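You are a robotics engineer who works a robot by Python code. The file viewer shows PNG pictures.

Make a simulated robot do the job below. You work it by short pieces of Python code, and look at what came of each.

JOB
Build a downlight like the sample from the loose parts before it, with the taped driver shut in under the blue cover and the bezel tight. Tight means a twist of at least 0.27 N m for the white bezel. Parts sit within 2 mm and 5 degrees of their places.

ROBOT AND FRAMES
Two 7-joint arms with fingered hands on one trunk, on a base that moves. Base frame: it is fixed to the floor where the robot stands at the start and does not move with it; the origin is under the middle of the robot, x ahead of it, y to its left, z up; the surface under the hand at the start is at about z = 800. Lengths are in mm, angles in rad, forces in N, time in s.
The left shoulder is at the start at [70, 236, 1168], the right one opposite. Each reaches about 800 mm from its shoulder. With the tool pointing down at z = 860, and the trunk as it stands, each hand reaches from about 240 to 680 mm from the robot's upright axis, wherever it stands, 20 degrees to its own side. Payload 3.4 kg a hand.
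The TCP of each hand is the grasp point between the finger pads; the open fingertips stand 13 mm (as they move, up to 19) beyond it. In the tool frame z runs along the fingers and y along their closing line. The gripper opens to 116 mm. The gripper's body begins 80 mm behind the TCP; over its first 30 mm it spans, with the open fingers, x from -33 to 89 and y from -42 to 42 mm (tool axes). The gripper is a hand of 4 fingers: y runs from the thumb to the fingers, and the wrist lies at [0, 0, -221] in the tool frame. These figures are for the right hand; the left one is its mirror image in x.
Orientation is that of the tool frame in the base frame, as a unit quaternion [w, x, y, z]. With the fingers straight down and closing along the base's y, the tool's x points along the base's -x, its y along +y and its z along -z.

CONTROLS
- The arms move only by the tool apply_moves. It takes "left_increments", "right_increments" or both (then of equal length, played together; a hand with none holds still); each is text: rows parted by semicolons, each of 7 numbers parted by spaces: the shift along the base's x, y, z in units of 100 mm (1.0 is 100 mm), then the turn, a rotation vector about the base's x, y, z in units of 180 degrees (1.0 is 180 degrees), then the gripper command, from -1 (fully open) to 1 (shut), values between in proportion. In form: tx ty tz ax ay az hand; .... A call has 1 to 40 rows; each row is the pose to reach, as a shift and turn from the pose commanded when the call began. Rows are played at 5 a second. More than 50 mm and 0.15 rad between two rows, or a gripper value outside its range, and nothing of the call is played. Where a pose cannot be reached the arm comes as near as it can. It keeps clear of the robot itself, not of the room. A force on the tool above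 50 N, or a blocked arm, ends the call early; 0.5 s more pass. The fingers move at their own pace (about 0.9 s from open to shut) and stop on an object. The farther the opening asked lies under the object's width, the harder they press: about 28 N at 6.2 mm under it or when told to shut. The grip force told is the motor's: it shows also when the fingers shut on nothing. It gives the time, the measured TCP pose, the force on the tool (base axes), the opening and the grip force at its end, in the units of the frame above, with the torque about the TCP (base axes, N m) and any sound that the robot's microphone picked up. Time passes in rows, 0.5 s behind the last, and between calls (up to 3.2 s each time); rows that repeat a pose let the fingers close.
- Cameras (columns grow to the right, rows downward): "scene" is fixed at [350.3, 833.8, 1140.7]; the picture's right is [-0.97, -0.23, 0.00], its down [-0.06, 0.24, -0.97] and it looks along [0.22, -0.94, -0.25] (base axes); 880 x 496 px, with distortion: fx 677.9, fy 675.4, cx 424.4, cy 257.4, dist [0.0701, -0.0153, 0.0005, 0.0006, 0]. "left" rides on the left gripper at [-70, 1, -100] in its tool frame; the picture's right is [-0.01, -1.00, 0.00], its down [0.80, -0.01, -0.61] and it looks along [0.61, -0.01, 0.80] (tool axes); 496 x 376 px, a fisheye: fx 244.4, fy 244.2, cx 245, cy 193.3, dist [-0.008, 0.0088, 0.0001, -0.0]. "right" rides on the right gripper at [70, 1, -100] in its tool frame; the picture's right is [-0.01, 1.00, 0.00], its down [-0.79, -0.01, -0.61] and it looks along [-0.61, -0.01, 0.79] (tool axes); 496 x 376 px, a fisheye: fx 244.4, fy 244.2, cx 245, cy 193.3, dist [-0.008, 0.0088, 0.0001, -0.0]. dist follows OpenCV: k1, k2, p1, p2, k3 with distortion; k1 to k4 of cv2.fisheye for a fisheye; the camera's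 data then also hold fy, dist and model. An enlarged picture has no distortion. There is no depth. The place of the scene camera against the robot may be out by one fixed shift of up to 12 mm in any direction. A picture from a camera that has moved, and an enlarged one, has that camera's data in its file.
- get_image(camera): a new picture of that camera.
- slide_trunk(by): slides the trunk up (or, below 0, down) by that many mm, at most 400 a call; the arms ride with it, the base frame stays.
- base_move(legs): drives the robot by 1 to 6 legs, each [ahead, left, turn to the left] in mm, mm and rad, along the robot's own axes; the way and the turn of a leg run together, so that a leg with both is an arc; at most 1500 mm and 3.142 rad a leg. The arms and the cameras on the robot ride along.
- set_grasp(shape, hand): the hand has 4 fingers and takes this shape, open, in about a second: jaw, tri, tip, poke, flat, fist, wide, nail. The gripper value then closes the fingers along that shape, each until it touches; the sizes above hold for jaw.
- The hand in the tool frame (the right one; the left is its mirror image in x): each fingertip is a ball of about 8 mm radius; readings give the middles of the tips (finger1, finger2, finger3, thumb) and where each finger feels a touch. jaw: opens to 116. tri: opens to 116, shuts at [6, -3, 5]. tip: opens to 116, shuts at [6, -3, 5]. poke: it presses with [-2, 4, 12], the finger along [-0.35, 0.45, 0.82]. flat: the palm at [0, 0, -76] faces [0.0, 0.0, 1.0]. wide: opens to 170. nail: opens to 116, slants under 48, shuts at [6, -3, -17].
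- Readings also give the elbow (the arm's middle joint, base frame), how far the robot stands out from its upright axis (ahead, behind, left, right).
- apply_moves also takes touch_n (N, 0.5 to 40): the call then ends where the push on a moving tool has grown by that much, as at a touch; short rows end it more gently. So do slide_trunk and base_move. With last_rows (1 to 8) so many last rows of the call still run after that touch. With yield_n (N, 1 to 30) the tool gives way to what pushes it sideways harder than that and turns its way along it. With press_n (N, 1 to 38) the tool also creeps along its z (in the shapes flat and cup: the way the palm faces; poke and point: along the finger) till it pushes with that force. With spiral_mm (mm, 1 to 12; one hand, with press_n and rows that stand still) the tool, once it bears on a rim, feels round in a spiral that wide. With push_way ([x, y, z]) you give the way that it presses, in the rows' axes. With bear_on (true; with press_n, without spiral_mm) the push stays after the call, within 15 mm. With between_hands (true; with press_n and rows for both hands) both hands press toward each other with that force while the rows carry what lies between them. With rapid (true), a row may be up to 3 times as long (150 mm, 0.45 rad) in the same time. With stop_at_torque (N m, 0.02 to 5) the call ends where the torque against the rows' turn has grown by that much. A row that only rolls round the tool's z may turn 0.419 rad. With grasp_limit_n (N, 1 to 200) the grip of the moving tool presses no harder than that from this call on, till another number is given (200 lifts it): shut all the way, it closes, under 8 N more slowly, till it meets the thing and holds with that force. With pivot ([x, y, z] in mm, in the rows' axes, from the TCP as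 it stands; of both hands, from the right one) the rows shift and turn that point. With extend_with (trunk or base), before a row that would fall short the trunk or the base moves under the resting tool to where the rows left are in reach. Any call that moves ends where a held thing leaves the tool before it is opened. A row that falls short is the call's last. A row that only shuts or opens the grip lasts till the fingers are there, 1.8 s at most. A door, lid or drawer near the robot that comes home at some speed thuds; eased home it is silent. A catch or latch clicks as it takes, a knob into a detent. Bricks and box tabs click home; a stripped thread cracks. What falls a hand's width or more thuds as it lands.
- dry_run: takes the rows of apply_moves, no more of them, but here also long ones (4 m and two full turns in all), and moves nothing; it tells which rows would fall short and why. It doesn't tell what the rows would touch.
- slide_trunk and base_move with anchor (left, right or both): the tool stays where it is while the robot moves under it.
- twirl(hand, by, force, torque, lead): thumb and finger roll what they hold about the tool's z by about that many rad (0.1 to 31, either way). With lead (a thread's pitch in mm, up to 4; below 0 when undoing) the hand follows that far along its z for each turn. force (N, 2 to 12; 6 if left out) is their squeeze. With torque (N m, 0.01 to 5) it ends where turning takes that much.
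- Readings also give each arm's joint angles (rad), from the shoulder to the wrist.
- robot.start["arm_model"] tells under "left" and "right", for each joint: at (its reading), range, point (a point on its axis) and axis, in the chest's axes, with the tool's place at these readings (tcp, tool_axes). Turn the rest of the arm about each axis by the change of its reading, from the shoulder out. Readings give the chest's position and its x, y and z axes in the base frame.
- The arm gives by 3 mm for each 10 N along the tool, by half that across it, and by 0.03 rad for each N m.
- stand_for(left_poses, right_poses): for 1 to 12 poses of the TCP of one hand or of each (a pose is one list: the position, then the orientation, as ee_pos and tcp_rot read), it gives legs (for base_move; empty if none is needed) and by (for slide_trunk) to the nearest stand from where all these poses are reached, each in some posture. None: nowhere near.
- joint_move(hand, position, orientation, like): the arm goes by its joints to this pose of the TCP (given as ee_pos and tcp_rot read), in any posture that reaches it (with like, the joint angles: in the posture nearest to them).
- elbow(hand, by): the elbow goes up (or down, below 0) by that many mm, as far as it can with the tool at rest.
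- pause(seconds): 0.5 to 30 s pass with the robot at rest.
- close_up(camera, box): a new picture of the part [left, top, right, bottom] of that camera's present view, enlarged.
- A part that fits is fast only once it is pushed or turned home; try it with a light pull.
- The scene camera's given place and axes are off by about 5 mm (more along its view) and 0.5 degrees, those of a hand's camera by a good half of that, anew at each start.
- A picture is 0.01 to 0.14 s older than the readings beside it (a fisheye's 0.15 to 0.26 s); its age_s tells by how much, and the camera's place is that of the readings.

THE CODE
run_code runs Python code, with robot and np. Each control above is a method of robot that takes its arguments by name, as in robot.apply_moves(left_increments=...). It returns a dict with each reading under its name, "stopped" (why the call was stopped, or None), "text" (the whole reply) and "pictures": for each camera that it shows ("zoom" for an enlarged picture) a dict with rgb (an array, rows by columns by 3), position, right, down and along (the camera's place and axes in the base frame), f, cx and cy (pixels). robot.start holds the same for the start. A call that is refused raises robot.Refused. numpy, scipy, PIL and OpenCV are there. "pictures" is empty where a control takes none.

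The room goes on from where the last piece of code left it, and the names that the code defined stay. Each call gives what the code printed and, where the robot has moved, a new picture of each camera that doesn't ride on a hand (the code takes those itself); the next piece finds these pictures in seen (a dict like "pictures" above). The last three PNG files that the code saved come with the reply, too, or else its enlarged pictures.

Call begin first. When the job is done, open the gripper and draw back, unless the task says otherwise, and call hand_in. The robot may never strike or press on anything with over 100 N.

Request:
begin()

```text
The code runs in /workdir/runs/start0.
clock: 0.0
left_ee_pos: [508.3, 254.7, 1084.9]
left_tcp_rot: [-0.001, -0.001, 1.0, -0.001]
left_wrist_force: [0.0, 0.1, 0.4]
left_wrist_torque: [0.01, 0.01, 0.01]
left_gripper_width: 115.9
left_grasp_force: 0.1
left_shape: jaw
left_fingertips: [[-18.5, 65.5, 4.6], [19.0, 66.7, 4.4], [18.7, -65.9, 4.9], [-19.4, -66.0, 6.1]]
left_joint angles: [1.566, 0.803, -1.129, 1.527, -1.595, 2.007, -0.852]
left_elbow: [279.5, 411.6, 1181.6]
right_ee_pos: [433.1, -194.1, 1073.0]
right_tcp_rot: [-0.001, 0.0, 1.0, 0.0]
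right_wrist_force: [0.0, -0.5, -0.4]
right_wrist_torque: [0.01, -0.02, 0.03]
right_gripper_width: 116.1
right_grasp_force: 0.0
right_shape: jaw
right_fingertips: [[19.2, 65.1, 4.1], [-18.7, 66.8, 5.0], [-19.6, -65.9, 5.3], [19.0, -66.1, 4.8]]
right_joint angles: [1.48, 0.827, -1.059, 1.897, -1.484, 2.011, 2.644]
right_elbow: [272.7, -420.0, 1164.0]
trunk travel left (down, up): [-675.0, 265.0]
robot x, y, heading: [-1.1, 4.8, 0.0]
stands out: [604.0, 263.0, 489.0, 494.0]
chest position: [3.5, 0.1, 1167.6]
chest axes: [[1.0, 0.0, -0.003], [0.0, 1.0, -0.0001], [0.003, 0.0001, 1.0]]
at 0 s; pictures: scene
```

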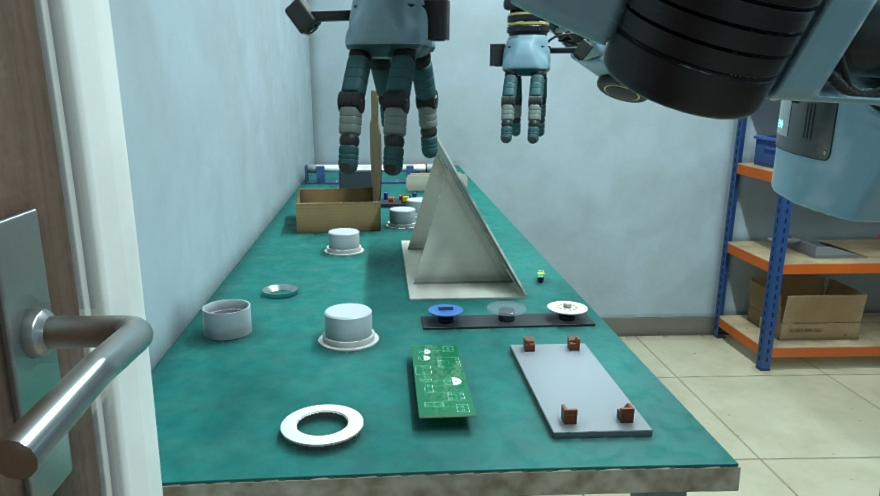

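```python
from PIL import Image
import cv2, json
def save(p,name):
    Image.fromarray(p['rgb']).save(name)
print(robot.start.keys())
for c in ['left','right']:
    r=robot.get_image(camera=c)
    p=r['pictures'][c]; save(p,c+'.png')
    print({k:v for k,v in p.items() if k!='rgb'})
print({k:v for k,v in robot.start['pictures']['scene'].items() if k!='rgb'})
print(robot.start['arm_model'])
```

```text
dict_keys(['stopped', 'text', 'clock', 'left_ee_pos', 'left_tcp_rot', 'left_wrist_force', 'left_wrist_torque', 'left_gripper_width', 'left_grasp_force', 'left_shape', 'left_fingertips', 'left_joint angles', 'left_elbow', 'right_ee_pos', 'right_tcp_rot', 'right_wrist_force', 'right_wrist_torque', 'right_gripper_width', 'right_grasp_force', 'right_shape', 'right_fingertips', 'right_joint angles', 'right_elbow', 'trunk travel left (down, up)', 'robot x, y, heading', 'stands out', 'chest position', 'chest axes', 'pictures', 'arm_model'])
{'position': array([ 577.8,  255.6, 1182.8]), 'right': array([ 8.4e-03, -1.0e+00, -2.0e-04]), 'down': array([-0.7936, -0.0068,  0.6084]), 'along': array([-0.6084, -0.0049, -0.7936]), 'f': 244.4, 'cx': 245.0, 'cy': 193.3, 'fy': 244.2, 'dist': array([-0.008 ,  0.0088,  0.0001, -0.    ]), 'model': 'fisheye', 'age_s': 0.246}
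{'position': array([ 364.5, -192.8, 1173.6]), 'right': array([ 0.0081,  1.    , -0.0017]), 'down': array([ 0.7952, -0.0054,  0.6063]), 'along': array([ 0.6063, -0.0063, -0.7953]), 'f': 244.4, 'cx': 245.0, 'cy': 193.3, 'fy': 244.2, 'dist': array([-0.008 ,  0.0088,  0.0001, -0.    ]), 'model': 'fisheye', 'age_s': 0.243}
{'position': array([ 350.3,  833.8, 1140.7]), 'right': array([-0.9739, -0.2269,  0.    ]), 'down': array([-0.0564,  0.2422, -0.9686]), 'along': array([ 0.2198, -0.9433, -0.2487]), 'f': 677.9, 'cx': 424.4, 'cy': 257.4, 'fy': 675.4, 'dist': array([ 0.0701, -0.0153,  0.0005,  0.0006,  0.    ]), 'model': 'radial', 'age_s': 0.11}
{'left': {'at': [1.56573, 0.80303, -1.12923, 1.52804, -1.59593, 2.00678, -0.85224], 'range': [[-1.15192, 2.96706], [-0.40143, 2.56563], [-2.56563, 2.56563], [0.03491, 2.51327], [-2.86234, 2.86234], [-2.00713, 2.00713], [-3.00197, 3.00197]], 'point': [[66.5, 169.1, 0.3], [66.5, 236.0, 0.3], [123.5, 295.0, 0.2], [275.1, 414.7, 12.1], [360.3, 378.2, 52.9], [500.8, 255.0, 140.7], [501.0, 255.0, 85.7]], 'axis': [[0.0, -1.0, -0.0001], [0.0022, -0.0001, 1.0], [-0.6945, -0.7194, 0.0014], [0.3056, -0.2968, -0.9047], [-0.6805, 0.5966, -0.4255], [0.6581, 0.7529, 0.0031], [-0.0047, 0.0, 1.0]], 'slides': [False, False, False, False, False, False, False], 'tcp': [501.8, 255.0, -80.7], 'tool_axes': [[-1.0, -0.0002, -0.0047], [-0.0002, 1.0, 0.0], [0.0047, 0.0, -1.0]]}, 'right': {'at': [1.48074, 0.82746, -1.05924, 1.897, -1.48405, 2.01079, 2.64348], 'range': [[-1.15192, 2.96706], [-0.40143, 2.56563], [-2.56563, 2.56563], [0.03491, 2.51327], [-2.86234, 2.86234], [-2.00713, 2.00713], [-3.00197, 3.00197]], 'point': [[66.5, -169.3, 0.3], [66.5, -236.2, 0.3], [121.8, -296.6, -4.6], [270.4, -420.7, -3.5], [336.8, -358.1, 40.5], [425.6, -194.0, 128.8], [425.8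, -194.0, 73.8]], 'axis': [[0.0, -1.0, -0.0001], [-0.0869, 0.0001, -0.9962], [0.6741, -0.7363, -0.0589], [-0.2833, -0.3314, 0.8999], [0.4301, 0.7948, 0.4281], [-0.8785, 0.4778, -0.0044], [0.005, 0.0, -1.0]], 'slides': [False, False, False, False, False, False, False], 'tcp': [426.7, -194.0, -92.6], 'tool_axes': [[-1.0, 0.0001, -0.005], [0.0001, 1.0, 0.0], [0.005, 0.0, -1.0]]}}
at 0 s; pictures: left.png, right.png
```

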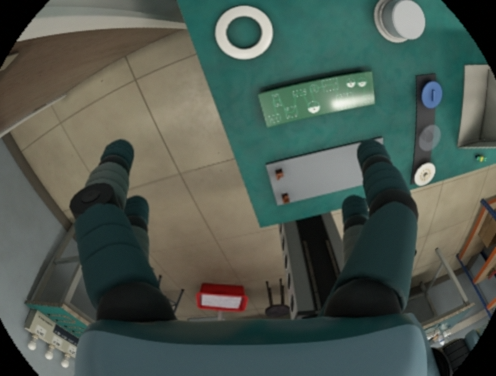

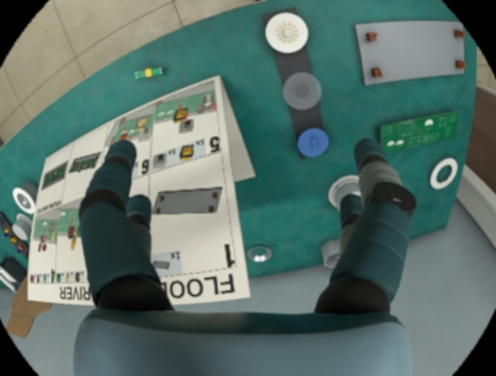

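```python
def zoom(cam,box,name,rot=False):
    r=robot.close_up(camera=cam,box=box)
    p=r['pictures']['zoom']
    im=p['rgb']
    if rot: im=im[::-1,::-1]
    Image.fromarray(im).save(name)
    return p
p=zoom('scene',[180,260,400,380],'a.png')
print({k:v for k,v in p.items() if k!='rgb'}, p['rgb'].shape)
p=zoom('scene',[400,255,620,350],'b.png')
p=zoom('right',[20,60,280,310],'c.png',True)
```

```text
{'position': array([ 350.3,  833.8, 1140.7]), 'right': array([-0.9739, -0.2269,  0.    ]), 'down': array([-0.0564,  0.2422, -0.9686]), 'along': array([ 0.2198, -0.9433, -0.2487]), 'f': 2735.0, 'cx': 978.1, 'cy': -4.1, 'age_s': 0.11} (497, 880, 3)
at 0 s; pictures: a.png, b.png, c.png
```

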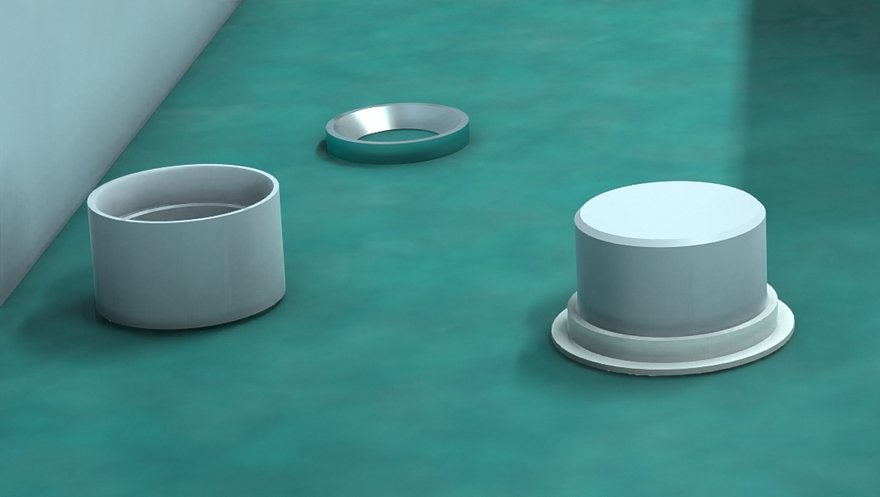

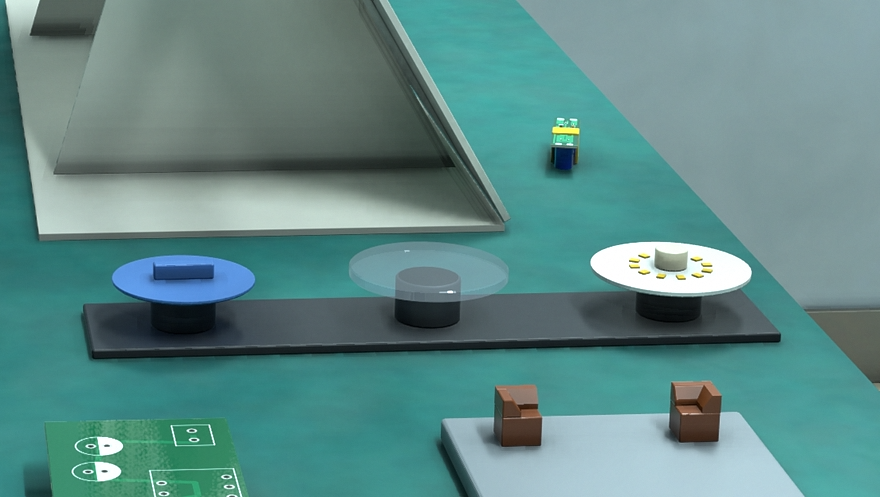

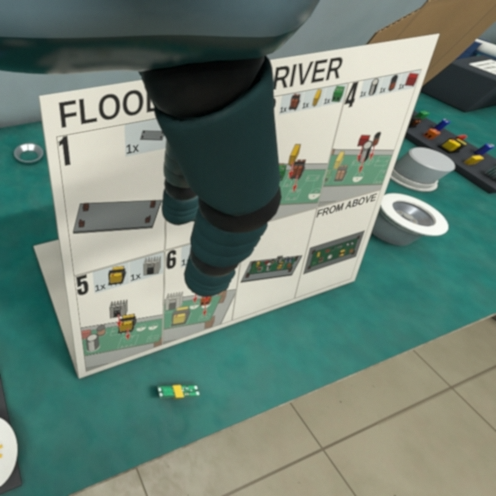

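```python
p=zoom('scene',[280,130,480,265],'a.png')
p=zoom('right',[0,150,120,330],'b.png',True)
p=zoom('left',[200,0,496,200],'c.png')
def ray(p,u,v):
    m=p.get('model')
    K=np.array([[p['f'],0,p['cx']],[0,p.get('fy',p['f']),p['cy']],[0,0,1.]])
    pt=np.array([[[u,v]]],float)
    if m=='fisheye': x,y=cv2.fisheye.undistortPoints(pt,K,np.array(p['dist'],float))[0,0]
    elif m=='radial': x,y=cv2.undistortPoints(pt,K,np.array(p['dist'],float))[0,0]
    else: x,y=(u-p['cx'])/p['f'],(v-p['cy'])/p['f']
    d=x*np.array(p['right'])+y*np.array(p['down'])+np.array(p['along'])
    return d/np.linalg.norm(d)
def hit(p,u,v,z=800):
    d=ray(p,u,v); o=np.array(p['position']); return o+d*(z-o[2])/d[2]
def proj(p,P):
    P=np.atleast_2d(P)-np.array(p['position'])
    c=np.stack([P@np.array(p['right']),P@np.array(p['down']),P@np.array(p['along'])],1)
    m=p.get('model')
    K=np.array([[p['f'],0,p['cx']],[0,p.get('fy',p['f']),p['cy']],[0,0,1.]])
    if m=='fisheye': return cv2.fisheye.projectPoints(c[None].astype(float),np.zeros(3),np.zeros(3),K,np.array(p['dist'],float))[0][0]
    d=np.array(p['dist'],float) if m=='radial' else np.zeros(5)
    return cv2.projectPoints(c.astype(float),np.zeros(3),np.zeros(3),K,d)[0][:,0]
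S=robot.start['pictures']['scene']
for n,(u,v,z) in dict(housing=(228,332,800),refl=(280,293,803),sample=(348,341,800),bezel=(322,425,810),blue=(445,311,820),lens=(506,308,820),led=(567,307,820),driver=(541,278,803),s2=(344,250,800),s3=(402,225,800),tabcorner=(738,462,800),boardc=(525,296,800),boardc2=(410,298,800),boardc3=(402,241,800)).items():
    print(n,hit(S,u,v,z).round(0))
```

```text
housing [824.  17. 800.]
refl [ 828. -161.  803.]
sample [648.  13. 800.]
bezel [589. 258. 810.]
blue [533. -83. 820.]
lens [ 449. -117.  820.]
led [ 362. -143.  820.]
driver [ 412. -350.  803.]
s2 [ 831. -481.  800.]
s3 [ 779. -762.  800.]
tabcorner [199. 215. 800.]
boardc [ 431. -246.  800.]
boardc2 [ 614. -192.  800.]
boardc3 [ 734. -591.  800.]
at 0 s; pictures: a.png, b.png, c.png
```

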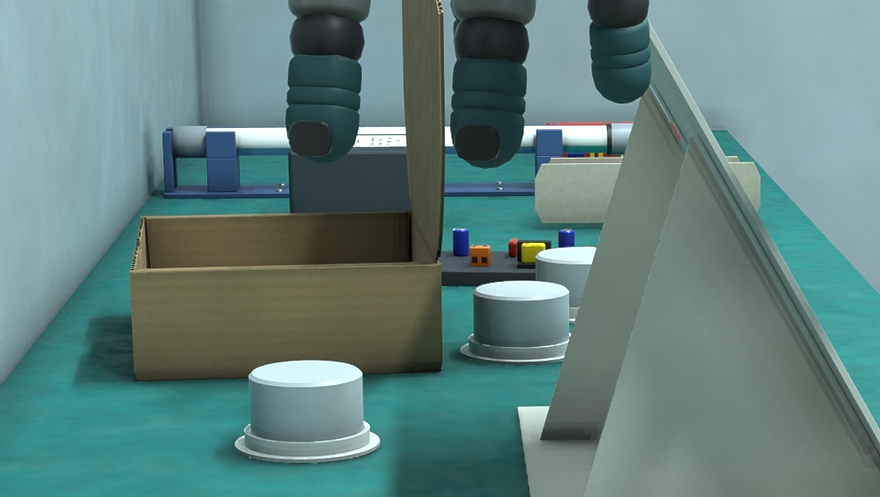

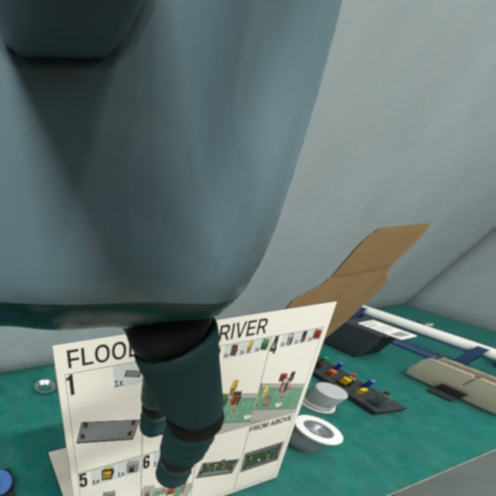

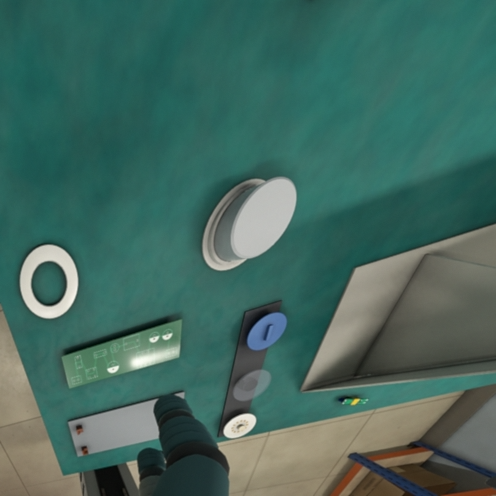

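```python
from scipy.spatial.transform import Rotation as Rot, Slerp
def q2R(q): return Rot.from_quat([q[1],q[2],q[3],q[0]])
def R2q(R):
    x,y,z,w=R.as_quat(); return [float(w),float(x),float(y),float(z)]
last=dict(robot.start)
G={'left':-1.0,'right':-1.0}
def upd(r):
    global last
    for k,v in r.items():
        if k!='pictures': last[k]=v
    return r
def pose(h): return np.array(last[h+'_ee_pos'],float), q2R(last[h+'_tcp_rot'])
DOWN=Rot.from_quat([0,1,0,0])
def Rd(yaw=0,tilt=None):
    R=Rot.from_euler('z',yaw,degrees=True)*DOWN
    return R
def fmt(rows): return '; '.join(' '.join('%.5f'%x for x in r) for r in rows)
def mkrows(dp,dR,g,step=30,astep=0.12,n=None):
    rv=dR.as_rotvec()
    if n is None: n=int(max(1,np.ceil(np.linalg.norm(dp)/step),np.ceil(np.linalg.norm(rv)/astep)))
    return [list(np.array(dp)*(i/n)/100)+list(rv*(i/n)/np.pi)+[g] for i in range(1,n+1)]
def st(h):
    p,R=pose(h); M=R.as_matrix()
    print(h,'pos',p.round(1),'z',M[:,2].round(3),'y',M[:,1].round(3),'F',last[h+'_wrist_force'],'T',last[h+'_wrist_torque'],'w',last[h+'_gripper_width'],'gf',last[h+'_grasp_force'],'stop',last.get('stopped'))
def rel(h,dp=(0,0,0),dR=None,g=None,step=30,astep=0.12,hold=0,n=None,quiet=False,**kw):
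    if g is not None: G[h]=g
    rows=mkrows(np.array(dp,float),dR if dR is not None else Rot.identity(),G[h],step,astep,n)
    rows+= [rows[-1]]*hold
    assert len(rows)<=40,len(rows)
    r=upd(robot.apply_moves(**{h+'_increments':fmt(rows)},**kw))
    if not quiet: st(h)
    return r
def goto(h,P=None,R=None,**kw):
    p,R0=pose(h)
    dp=np.zeros(3) if P is None else np.array(P,float)-p
    dR=None if R is None else R*R0.inv()
    return rel(h,dp,dR,**kw)
def dry(h,P,R=None):
    p,R0=pose(h)
    rows=mkrows(np.array(P,float)-p,(R*R0.inv()) if R is not None else Rot.identity(),G[h],50,0.15)
    r=robot.dry_run(**{h+'_increments':fmt(rows)})
    print(r['text']); return r
def pic(c,name=None):
    r=robot.get_image(camera=c); p=r['pictures'][c]
    if name: save(p,name)
    return p
pr=pic('right'); pl=pic('left')
print(hit(pr,24,198,845),hit(pr,149,73,803),hit(pr,287,32,820),hit(pr,302,90,820),hit(pr,313,142,820),hit(pr,259,254,803),hit(pr,444,172,812))
print(hit(pl,244,33,812),hit(pl,431,94,820),hit(pl,429,137,820),hit(pl,425,174,820),hit(pl,261,227,800),hit(pl,178,0,800))
print('edge',hit(pr,180,25),hit(pr,60,110),hit(pr,380,5))
dry('right',[824,17,900])
dry('left',[824,17,900])
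print(robot.stand_for(left_poses=[[824,17,830]+R2q(Rd(0))])['text'])
print(robot.stand_for(right_poses=[[824,17,830]+R2q(Rd(0))])['text'])
```

```text
[ 625.75787218 -734.04301622  845.        ] [ 412.61947908 -341.84860557  803.        ] [ 359.18301501 -136.41009056  820.        ] [ 444.29631216 -110.59709286  820.        ] [529.86772931 -84.19989802 820.        ] [ 832.00587297 -163.37464487  803.        ] [583.27965925 249.62996452 812.        ]
[579.10763167 257.11596903 812.        ] [525.75894196 -76.38555948 820.        ] [ 441.17203072 -104.26212421  820.        ] [ 355.38387566 -133.76314498  820.        ] [189.99720171 216.81209607 800.        ] [637.36460634 353.46365555 800.        ]
edge [ 343.4823516  -286.94852221  800.        ] [ 448.55978737 -544.24190739  800.        ] [291.91108164  11.56155541 800.        ]
right hand would fall short: row 6, 7, 8, 9, 10 (row 6: the arm is stretched; short by 46.0 mm and 0.0 rad; no clear posture reaches the last pose from here; it does with the base 300.0 mm ahead and 0.0 to the left; with extend_with the robot looks for a place from which the rows are in reach)
right fingertips at the last pose, as now bent (base frame): [[804.0, 83.0, 896.0], [842.0, 83.0, 896.0], [842.0, -49.0, 896.0], [804.0, -49.0, 896.0]]
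left hand would fall short: row 4, 5, 6, 7, 8, 9 (row 4: the arm is stretched; short by 8.0 mm and 0.0 rad; no clear posture reaches the last pose from here; it does with the base 300.0 mm ahead and 0.0 to the left; with extend_with the robot looks for a place from which the rows are in reach)
left fingertips at the last pose, as now bent (base frame): [[842.0, 83.0, 895.0], [804.0, 83.0, 895.0], [804.0, -49.0, 895.0], [842.0, -49.0, 895.0]]
legs: [[300.0, -150.0, 0.0]]
by: -100.0
legs: [[225.0, -150.0, 0.0], [0.0, 0.0, 1.047]]
by: 0.0
at 0 s; pictures: scene
```

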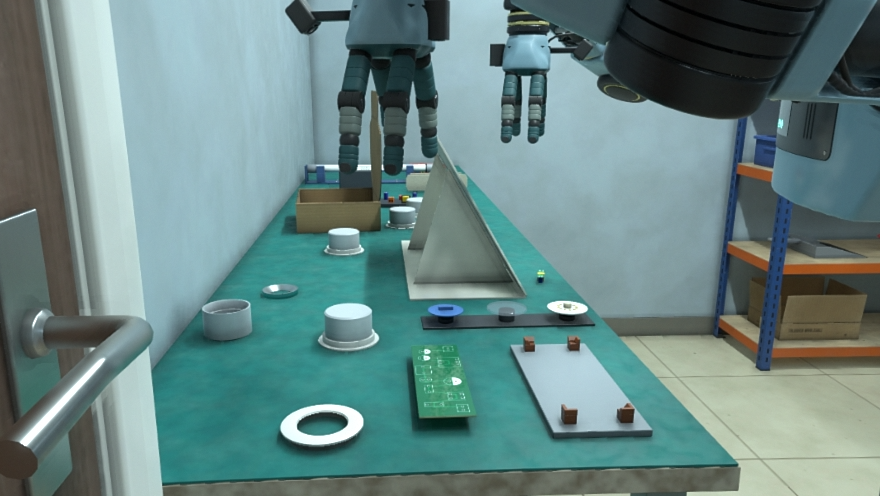

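```python
p=zoom('left',[200,140,420,330],'a.png')
p=zoom('scene',[560,0,880,300],'b.png')
rel('left',(0,-50,100),Rot.from_euler('y',25,degrees=True))
pl=pic('left','c.png')
```

```text
left pos [ 507.2  212.1 1169.9] z [-0.364 -0.004 -0.932] y [-0.003  1.    -0.004] F [0.7, -0.1, 0.0] T [0.0, -0.02, -0.04] w 115.9 gf 0.1 stop None
at 2 s; pictures: scene, a.png, b.png, c.png
```

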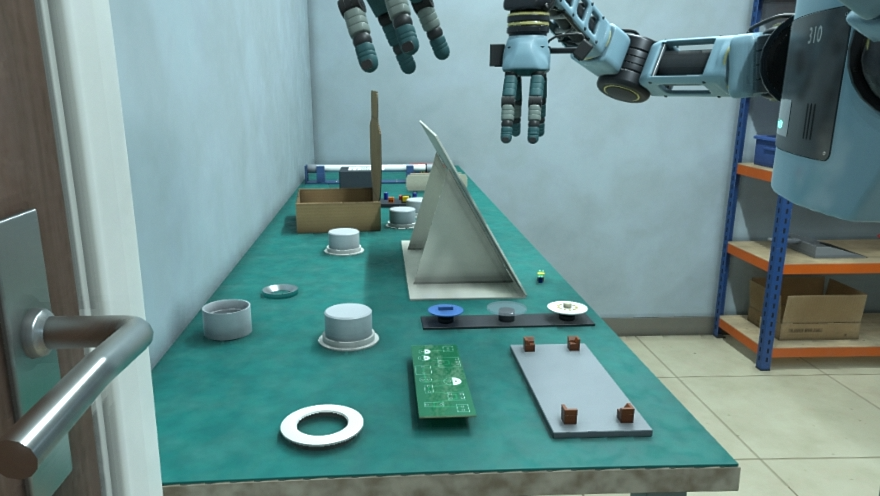

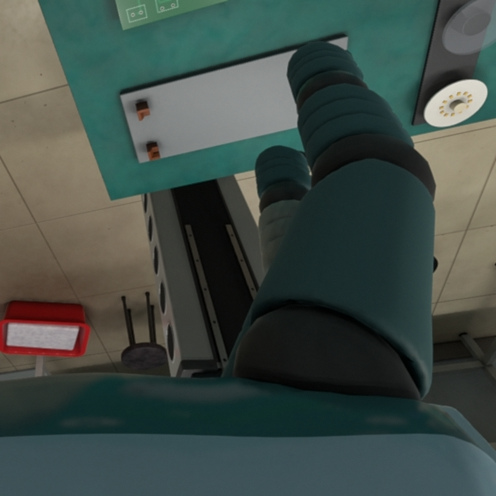

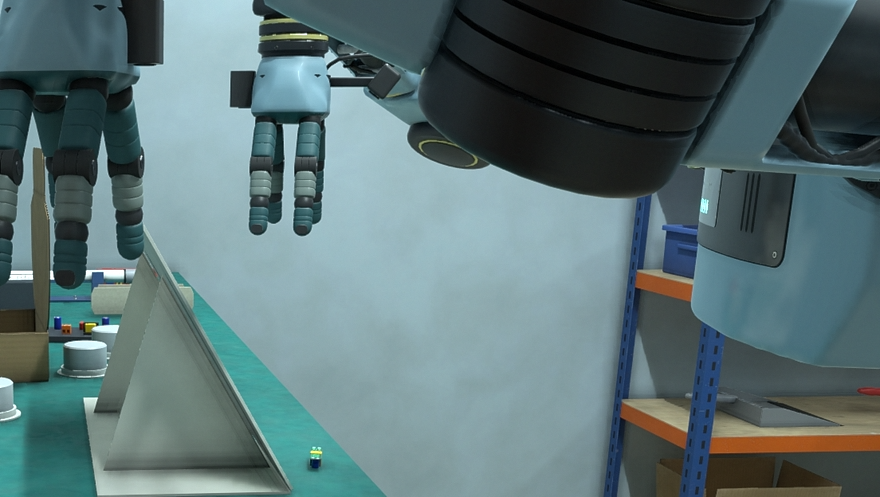

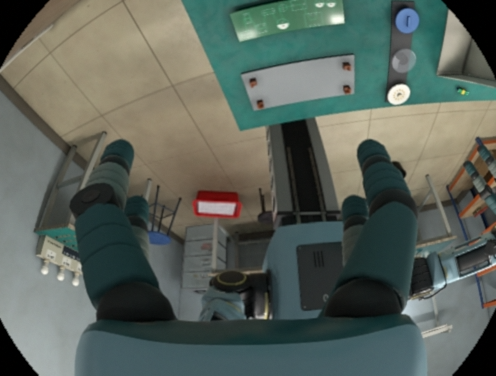

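```python
print(last['text'])
dry('left',[300,480,1000],Rd(75))
```

```text
clock: 2.3
left_ee_pos: [507.2, 212.1, 1169.9]
left_tcp_rot: [-0.185, -0.001, 0.983, -0.002]
left_wrist_force: [0.7, -0.1, 0.0]
left_wrist_torque: [0.0, -0.02, -0.04]
left_gripper_width: 115.9
left_grasp_force: 0.1
left_shape: jaw
left_fingertips: [[-18.5, 65.5, 4.6], [19.0, 66.7, 4.4], [18.7, -65.9, 4.9], [-19.4, -66.0, 6.1]]
left_joint angles: [2.306, 0.204, -2.543, 0.801, -0.456, 1.997, -1.283]
left_elbow: [286.3, 276.6, 1331.4]
left hand out of reach, approached as far as the arm can: row 4 (row 4: joint 3, 6 at its end (1 is at the shoulder); short by 16.0 mm and 0.07 rad)
right_ee_pos: [432.5, -194.0, 1073.7]
right_tcp_rot: [-0.001, 0.0, 1.0, 0.0]
right_wrist_force: [-0.5, 0.3, 0.5]
right_wrist_torque: [0.05, -0.03, 0.0]
right_gripper_width: 116.1
right_grasp_force: 0.0
right_shape: jaw
right_fingertips: [[19.2, 65.1, 4.1], [-18.7, 66.8, 5.0], [-19.6, -65.9, 5.3], [19.0, -66.1, 4.8]]
right_joint angles: [1.482, 0.827, -1.059, 1.897, -1.484, 2.012, 2.644]
right_elbow: [272.7, -420.0, 1164.0]
left joints allow a turn about the tool's z of: [1.745, -4.189]
trunk travel left (down, up): [-675.0, 265.0]
robot x, y, heading: [-1.1, 4.8, 0.0]
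stands out: [640.0, 263.0, 346.0, 495.0]
chest position: [3.6, -0.4, 1167.2]
chest axes: [[1.0, 0.0, -0.0031], [0.0, 1.0, 0.0003], [0.0031, -0.0003, 1.0]]
every row is in reach
left fingertips at the last pose, as now bent (base frame): [[240.0, 515.0, 996.0], [230.0, 479.0, 996.0], [358.0, 444.0, 995.0], [368.0, 481.0, 995.0]]
at 2 s; pictures: scene
```

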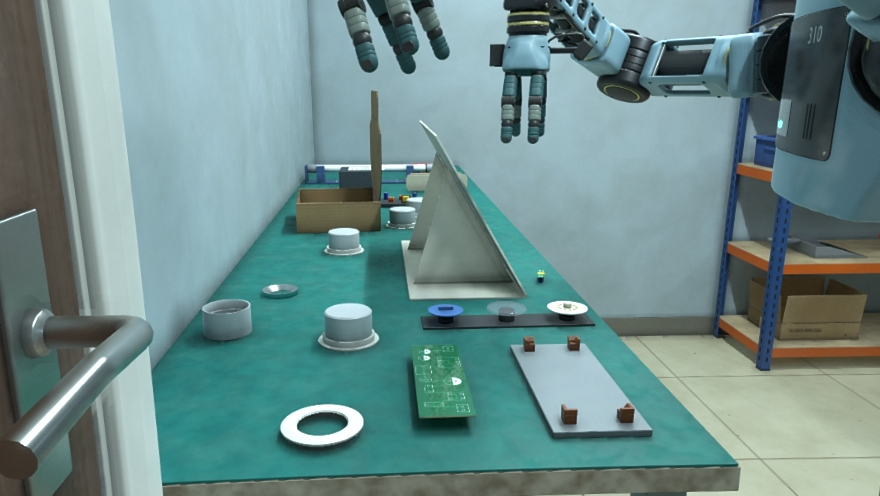

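```python
goto('left',[300,440,1000],Rd(75))
goto('left',[230,440,780],Rd(90))
pl=pic('left','c.png')
print(last['left_joint angles'],last['left_elbow'])
```

```text
left pos [ 299.3  440.7 1000.1] z [-0.002  0.003 -1.   ] y [-0.967  0.257  0.003] F [0.4, 1.0, 0.1] T [0.0, 0.03, 0.04] w 115.9 gf 0.1 stop None
left pos [230.8 439.6 780.6] z [-0.007 -0.004 -1.   ] y [-1.     0.003  0.007] F [-0.2, 0.3, 0.3] T [-0.03, 0.0, 0.0] w 115.9 gf 0.1 stop None
[1.662, 2.07, -2.243, 2.236, -1.997, 1.148, 0.271] [-37.0, 485.5, 1139.4]
at 9 s; pictures: scene, c.png
```

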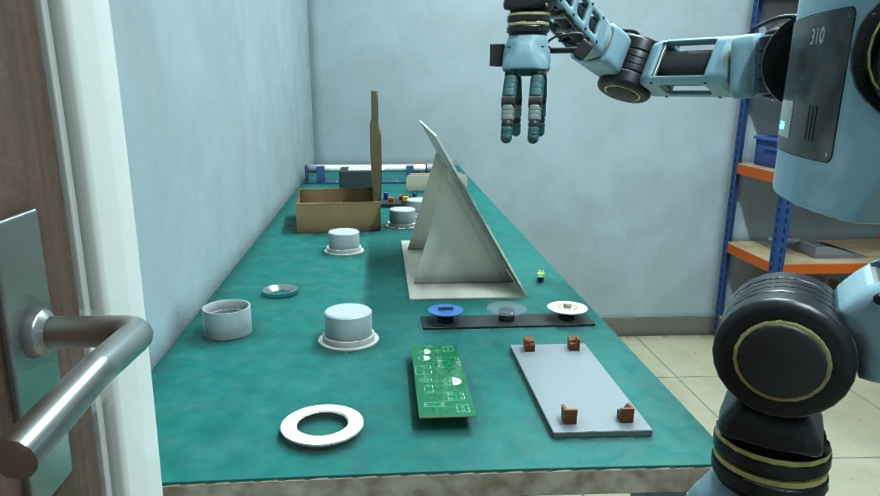

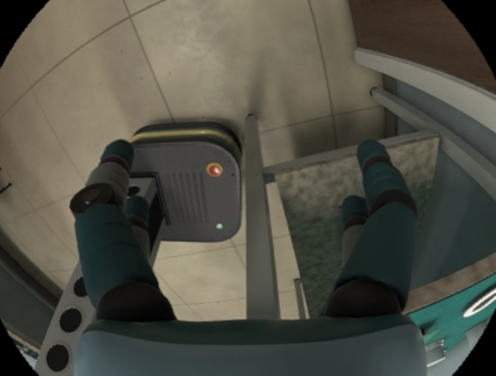

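```python
pA=pl
zA=zoom('left',[110,90,330,330],'a.png')
goto('left',[120,440,700],Rd(90))
pB=pic('left','b.png')
zB=zoom('left',[160,90,380,330],'c.png')
print(hit(pA,251,117,0),hit(pA,376,92,0))
```

```text
left pos [119.1 439.  699.4] z [ 0.007 -0.001 -1.   ] y [-1.     0.003 -0.007] F [0.3, -1.2, -0.9] T [0.02, 0.04, -0.04] w 115.9 gf 0.0 stop None
[249.85569742 197.77323773   0.        ] [7.38328582e+02 3.40041177e+02 1.13686838e-13]
at 10 s; pictures: scene, a.png, b.png, c.png
```

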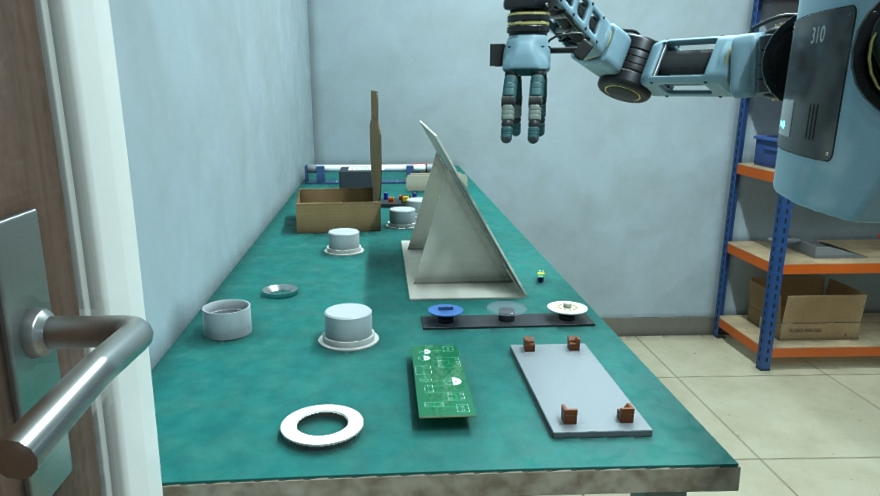

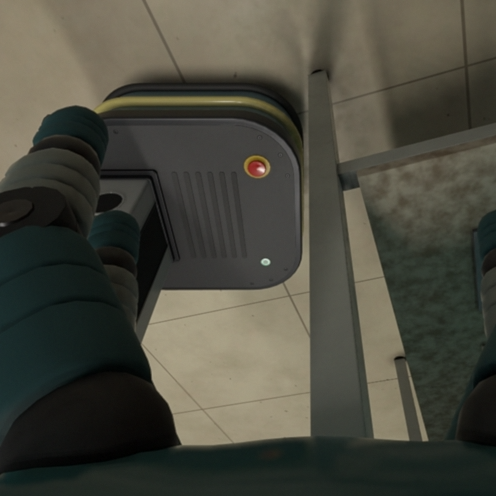

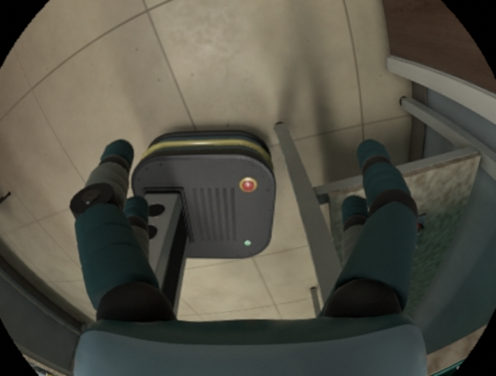

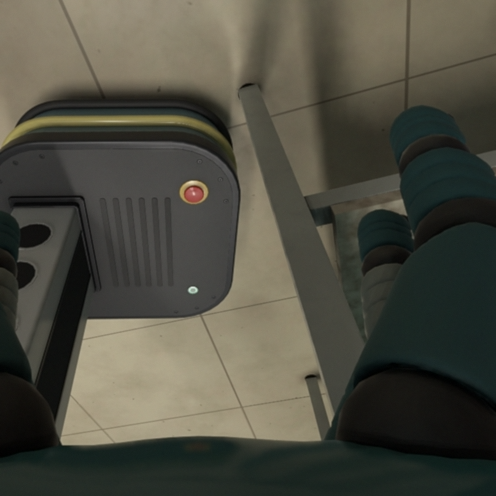

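```python
def tri(obs):
    A=np.zeros((3,3));b=np.zeros(3)
    for p,u,v in obs:
        d=ray(p,u,v);M=np.eye(3)-np.outer(d,d);A+=M;b+=M@np.array(p['position'])
    X=np.linalg.solve(A,b)
    res=[np.linalg.norm(np.cross(X-np.array(p['position']),ray(p,u,v))) for p,u,v in obs]
    return X.round(1),np.round(res,1)
print('estop',tri([(zA,257,166),(zB,193,193)]))
print('led',tri([(zA,266,262),(zB,193,290)]))
print('leg foot',tri([(zA,319,72),(zB,249,87)]))
print('leg2 foot',tri([(zA,400,358),(zB,312,377)]), hit(zA,400,358,0),hit(zB,312,377,0))
print('shelf corner',tri([(zA,358,174),(zB,331,207)]))
X,_=tri([(zA,266,262),(zB,193,290)])
print('base front',hit(zB,240,200,X[2]),hit(zB,232,290,X[2]),hit(zB,150,317,X[2]),hit(zB,100,142,X[2]))
for z in (150,200,250,300): print(z,hit(zA,358,174,z).round(),hit(zA,428,438,z).round(),hit(pA,440,135,z).round())
```

```text
estop (array([135.1, 112.4, 243.3]), array([1.3, 1.3]))
led (array([ 138.1, -137.8,  240.2]), array([0.2, 0.2]))
leg foot (array([251.5, 203.3,   0.6]), array([1.4, 1.4]))
leg2 foot (array([ 578.2, -855.2,   22.8]), array([0.3, 0.3])) [ 587.49857172 -891.09056214    0.        ] [ 591.62346368 -895.77856005    0.        ]
shelf corner (array([299.5, 205.5, 407.2]), array([1.5, 1.5]))
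base front [215.82360548  94.03372162 240.2       ] [ 218.86718799 -137.74700709  240.2       ] [  44.90790358 -226.18158864  240.2       ] [-10.66713625 205.57898335 240.2       ]
150 [337.  38. 150.] [  721. -1216.   150.] [1005.  252.  150.]
200 [329.  70. 200.] [  687. -1098.   200.] [952. 269. 200.]
250 [322. 102. 250.] [ 654. -980.  250.] [899. 287. 250.]
300 [315. 135. 300.] [ 620. -862.  300.] [846. 304. 300.]
at 10 s; pictures: none, as the robot has not moved
```

```python
goto('left',[200,440,1000],Rd(90))
goto('left',[350,300,1030],Rd(0))
print('board top near',tri([(S,420,121),(pr,249,297)]))
print(hit(pr,29,298,1030))
A_=np.array([0.957,0.29,0]);A_/=np.linalg.norm(A_);S_=np.array([-A_[1],A_[0],0])
def T(a,s,z): return a*A_+s*S_+np.array([0,0,z])
def toT(P): return np.array([P@A_,P@S_,P[2]]).round(1)
print(toT(tri([(S,420,121),(pr,249,297)])[0]))
print(last['left_joint angles'],last['left_elbow'])
```

```text
left pos [178.5 442.1 908.6] z [ 0.003 -0.    -1.   ] y [-1.     0.003 -0.003] F [-0.3, 0.2, -0.9] T [-0.01, 0.0, 0.02] w 115.9 gf 0.1 stop None
left pos [184.3 437.5 913.3] z [-0.003 -0.011 -1.   ] y [-0.998  0.057  0.003] F [0.0, 0.3, -0.6] T [-0.01, -0.02, 0.0] w 115.9 gf 0.0 stop None
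board top near (array([ 587.9, -189.8, 1071.3]), array([16., 16.]))
[ 767.80653972 -683.48434757 1030.        ]
[ 507.6 -352.1 1071.3]
[0.998, 2.429, -1.433, 2.508, -1.497, 1.084, 0.031] [-86.4, 435.0, 1275.5]
at 13 s; pictures: scene
```

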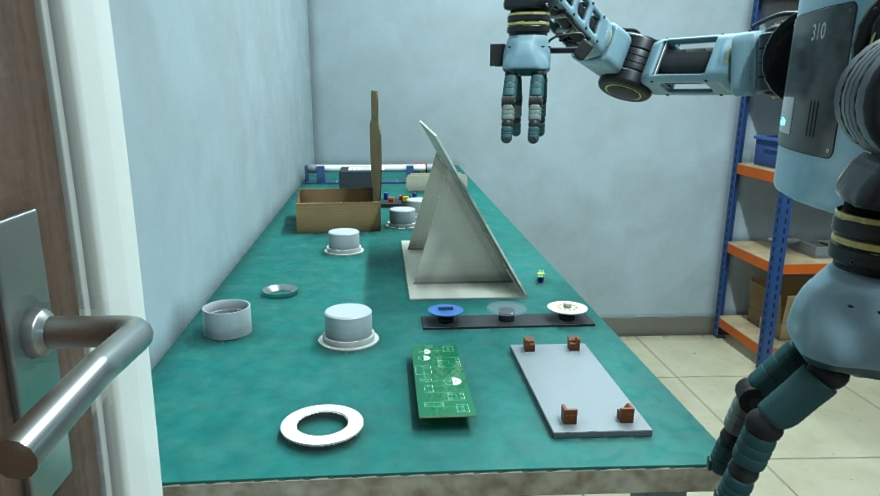

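```python
print([l for l in last['text'].split('\n') if 'reach' in l or 'short' in l])
def st(h):
    p,R=pose(h); M=R.as_matrix()
    print(h,'pos',p.round(1),'z',M[:,2].round(3),'y',M[:,1].round(3),'F',last[h+'_wrist_force'],'T',last[h+'_wrist_torque'],'w',last[h+'_gripper_width'],'gf',last[h+'_grasp_force'],'stop',last.get('stopped'))
    for l in last['text'].split('\n'):
        k=l.split(':')[0]
        if k not in last and l.strip() and 'joints allow' not in l: print('   !',l)
        elif any(w in k for w in ('sound','touch','feel','heard','hear')): print('   !',l)
class Short(Exception): pass
def rel(h,dp=(0,0,0),dR=None,g=None,step=30,astep=0.12,hold=0,n=None,quiet=False,check=True,**kw):
    gg=G[h] if g is None else g
    rows=mkrows(np.array(dp,float),dR if dR is not None else Rot.identity(),gg,step,astep,n)
    rows+= [rows[-1]]*hold
    assert len(rows)<=40,len(rows)
    if check and (np.linalg.norm(dp)>8 or (dR is not None and dR.magnitude()>0.05)):
        d=robot.dry_run(**{h+'_increments':fmt(rows)},**({'pivot':kw['pivot']} if 'pivot' in kw else {}))
        if 'every row is in reach' not in d['text']: raise Short(d['text'])
    G[h]=gg
    r=upd(robot.apply_moves(**{h+'_increments':fmt(rows)},**kw))
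    if not quiet: st(h)
    return r
goto('left',[330,440,930],Rd(60))
goto('left',[420,300,1020],Rd(0))
print(last['left_joint angles'],last['left_elbow'])
```

```text
['left hand out of reach, approached as far as the arm can: row 1 (row 1: joint 4 at its end (1 is at the shoulder); short by 10.0 mm and 0.052 rad)']
left pos [330.9 440.1 929.1] z [-0.002 -0.001 -1.   ] y [-0.866  0.5    0.001] F [-0.2, -0.2, 0.1] T [-0.01, 0.01, 0.03] w 115.9 gf 0.0 stop None
left pos [ 418.6  301.1 1020.7] z [ 0.01   0.002 -1.   ] y [-0.004  1.     0.002] F [0.5, -0.1, -0.8] T [-0.01, -0.04, -0.02] w 115.9 gf 0.0 stop None
[1.168, 1.183, -0.878, 2.016, -1.581, 1.913, -0.789] [193.0, 480.7, 1137.5]
at 18 s; pictures: scene
```

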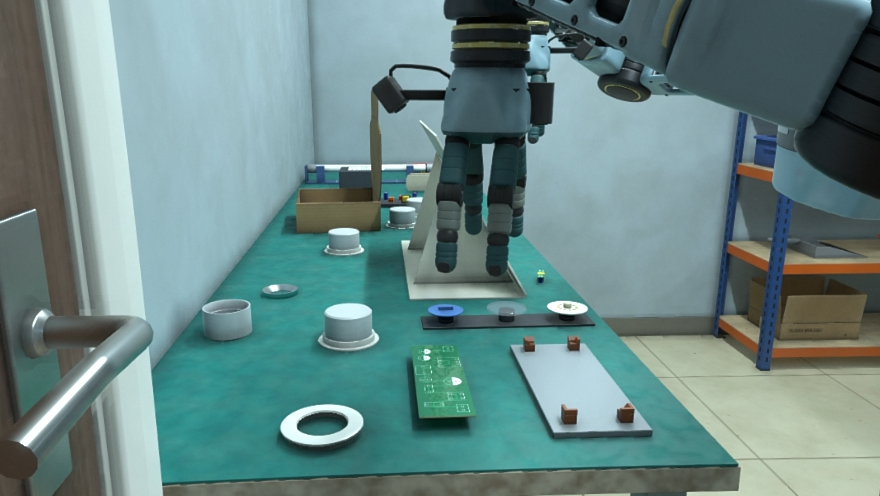

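```python
r=upd(robot.slide_trunk(by=100)); st('right')
r=upd(robot.base_move(legs=[[0,-220,0],[0,0,0.295],[0,-330,0]]))
print(r['text'])
pr2=pic('right','a.png'); pl2=pic('left','b.png')
```

```text
right pos [ 431.4 -192.6 1173.1] z [-0.002  0.    -1.   ] y [0. 1. 0.] F [0.0, -0.8, -0.2] T [0.0, 0.01, 0.03] w 116.1 gf 0.1 stop None
clock: 24.9
left_ee_pos: [407.7, -124.0, 1120.0]
left_tcp_rot: [0.004, -0.151, 0.989, 0.002]
left_wrist_force: [0.0, -0.6, -0.3]
left_wrist_torque: [0.0, 0.01, 0.03]
left_gripper_width: 115.9
left_grasp_force: 0.1
left_shape: jaw
left_fingertips: [[-18.5, 65.5, 4.6], [19.0, 66.7, 4.4], [18.7, -65.9, 4.9], [-19.4, -66.0, 6.1]]
left_joint angles: [1.22, 1.192, -0.923, 2.014, -1.56, 1.906, -0.785]
left_elbow: [137.7, -17.5, 1240.4]
right_ee_pos: [566.9, -592.1, 1172.8]
right_tcp_rot: [-0.001, -0.149, 0.989, 0.0]
right_wrist_force: [0.3, 0.3, 0.1]
right_wrist_torque: [0.0, 0.03, -0.01]
right_gripper_width: 116.1
right_grasp_force: 0.1
right_shape: jaw
right_fingertips: [[19.2, 65.1, 4.1], [-18.7, 66.8, 5.0], [-19.6, -65.9, 5.3], [19.0, -66.1, 4.8]]
right_joint angles: [1.492, 0.827, -1.066, 1.89, -1.477, 2.012, 2.642]
right_elbow: [480.3, -854.5, 1264.0]
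trunk travel left (down, up): [-772.0, 168.0]
robot x, y, heading: [96.1, -532.9, 0.301]
stands out: [513.0, 263.0, 554.0, 495.0]
chest position: [99.0, -531.6, 1264.5]
chest axes: [[0.9559, 0.2938, -0.0026], [-0.2938, 0.9559, 0.0004], [0.0026, 0.0004, 1.0]]
at 25 s; pictures: scene, a.png, b.png
```

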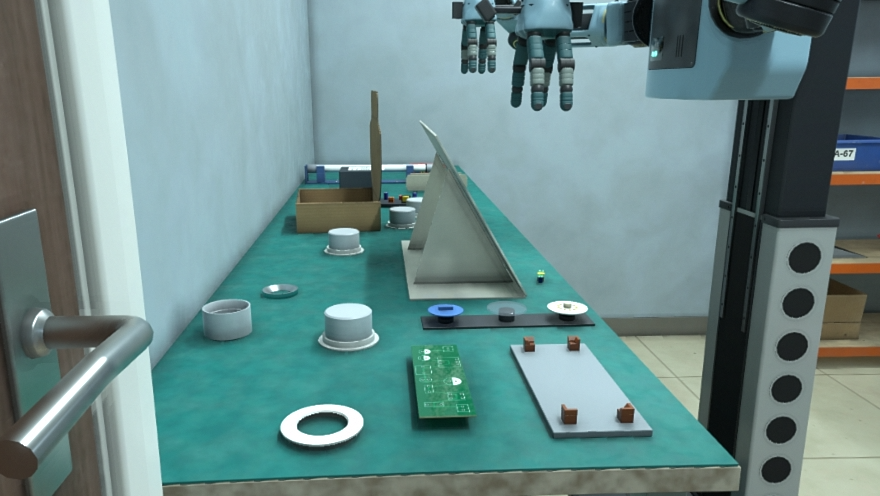

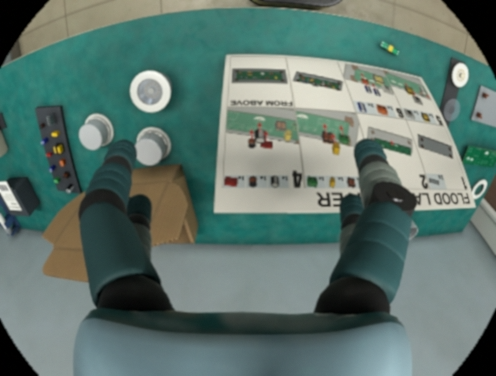

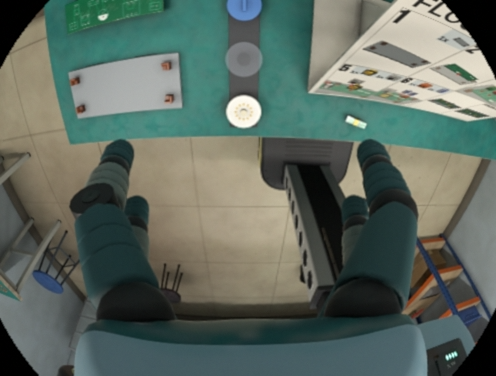

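```python
print(hit(pr2,150,92,845), toT(hit(pr2,150,92,845)))
z=zoom('right',[110,52,190,132],'a.png',True)
z=zoom('left',[205,50,285,130],'b.png')
z=zoom('left',[320,85,400,165],'c.png')
```

```text
[ 637.25431085 -753.12125709  845.        ] [ 391.5 -905.6  845. ]
at 25 s; pictures: a.png, b.png, c.png
```

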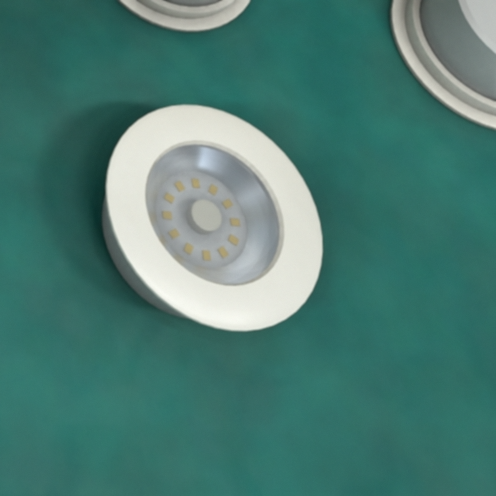

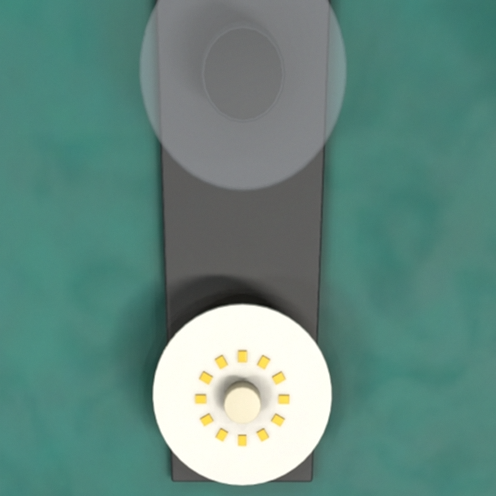

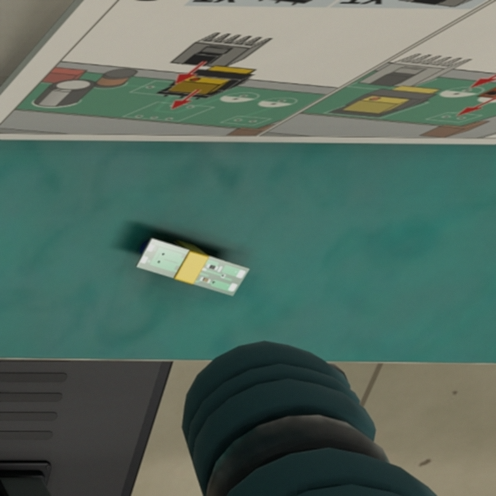

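```python
YT=np.degrees(np.arctan2(A_[1],A_[0]))
goto('right',T(350,-915,1150),Rd(YT))
goto('right',T(350,-915,960),Rd(YT))
p=pic('right','a.png'); pS1=p
u,v=proj(p,T(391,-905,840))[0]
zS1=zoom('right',[u-60,v-60,u+60,v+60],'b.png',True)
```

```text
right pos [ 599.2 -772.9 1152. ] z [-0.002 -0.    -1.   ] y [-0.295  0.956  0.   ] F [0.2, 0.2, -0.1] T [-0.02, -0.01, 0.01] w 116.1 gf 0.0 stop None
right pos [ 599.7 -774.6  958. ] z [ 0.  0. -1.] y [-0.285  0.959  0.   ] F [-0.5, -0.1, -0.7] T [-0.01, -0.02, 0.01] w 116.1 gf 0.0 stop None
at 30 s; pictures: scene, a.png, b.png
```

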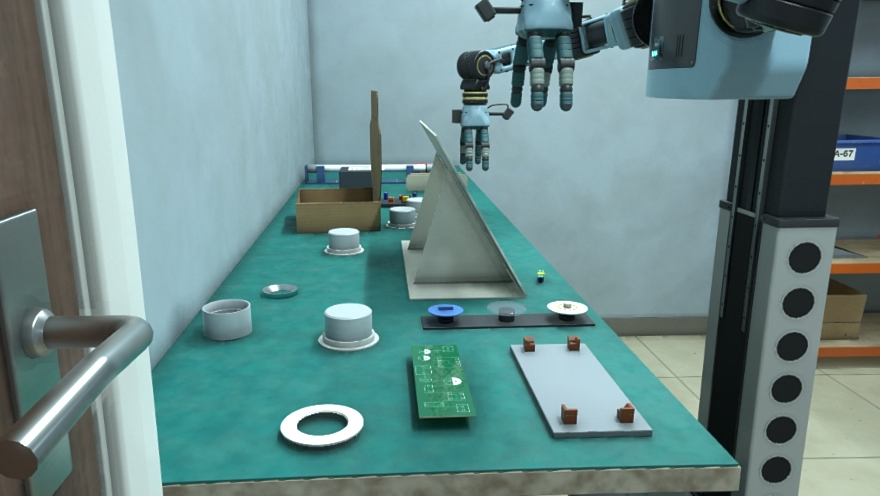

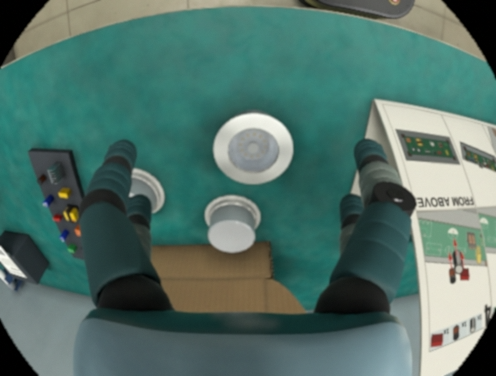

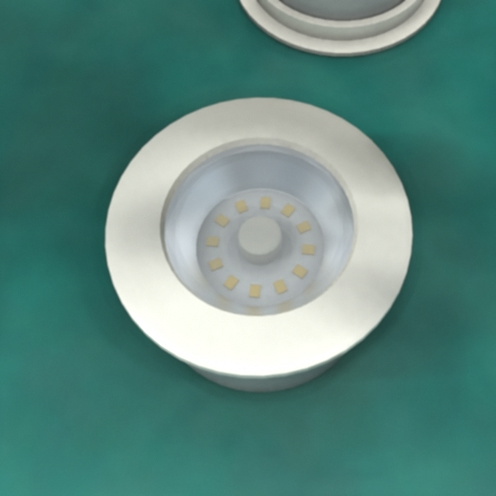

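```python
def zoomat(cam,P,half,name,rot=None):
    p=pic(cam)
    u,v=proj(p,P)[0]
    W,H=(880,496) if cam=='scene' else (496,376)
    hw=half*(880/496 if cam=='scene' else 1)
    box=[max(0,u-hw),max(0,v-half),min(W,u+hw),min(H,v+half)]
    return zoom(cam,[float(x) for x in box],name,False)
goto('right',T(300,-907,900),Rd(YT))
zS2=zoomat('right',T(391,-905,835),65,'a.png')
goto('right',T(430,-907,930),Rd(YT))
zS3=zoomat('right',T(391,-905,840),65,'b.png')
save(zS1,'c.png')
```

```text
right pos [ 548.5 -780.3  902.1] z [ 0.002  0.    -1.   ] y [-0.285  0.959 -0.   ] F [-1.1, -0.2, 0.1] T [-0.02, 0.0, -0.04] w 116.1 gf 0.0 stop None
right pos [ 675.3 -743.4  928.9] z [-0.002 -0.    -1.   ] y [-0.295  0.956  0.   ] F [0.5, 0.6, 0.8] T [0.0, -0.04, 0.02] w 116.1 gf 0.2 stop None
at 33 s; pictures: scene, a.png, b.png, c.png
```

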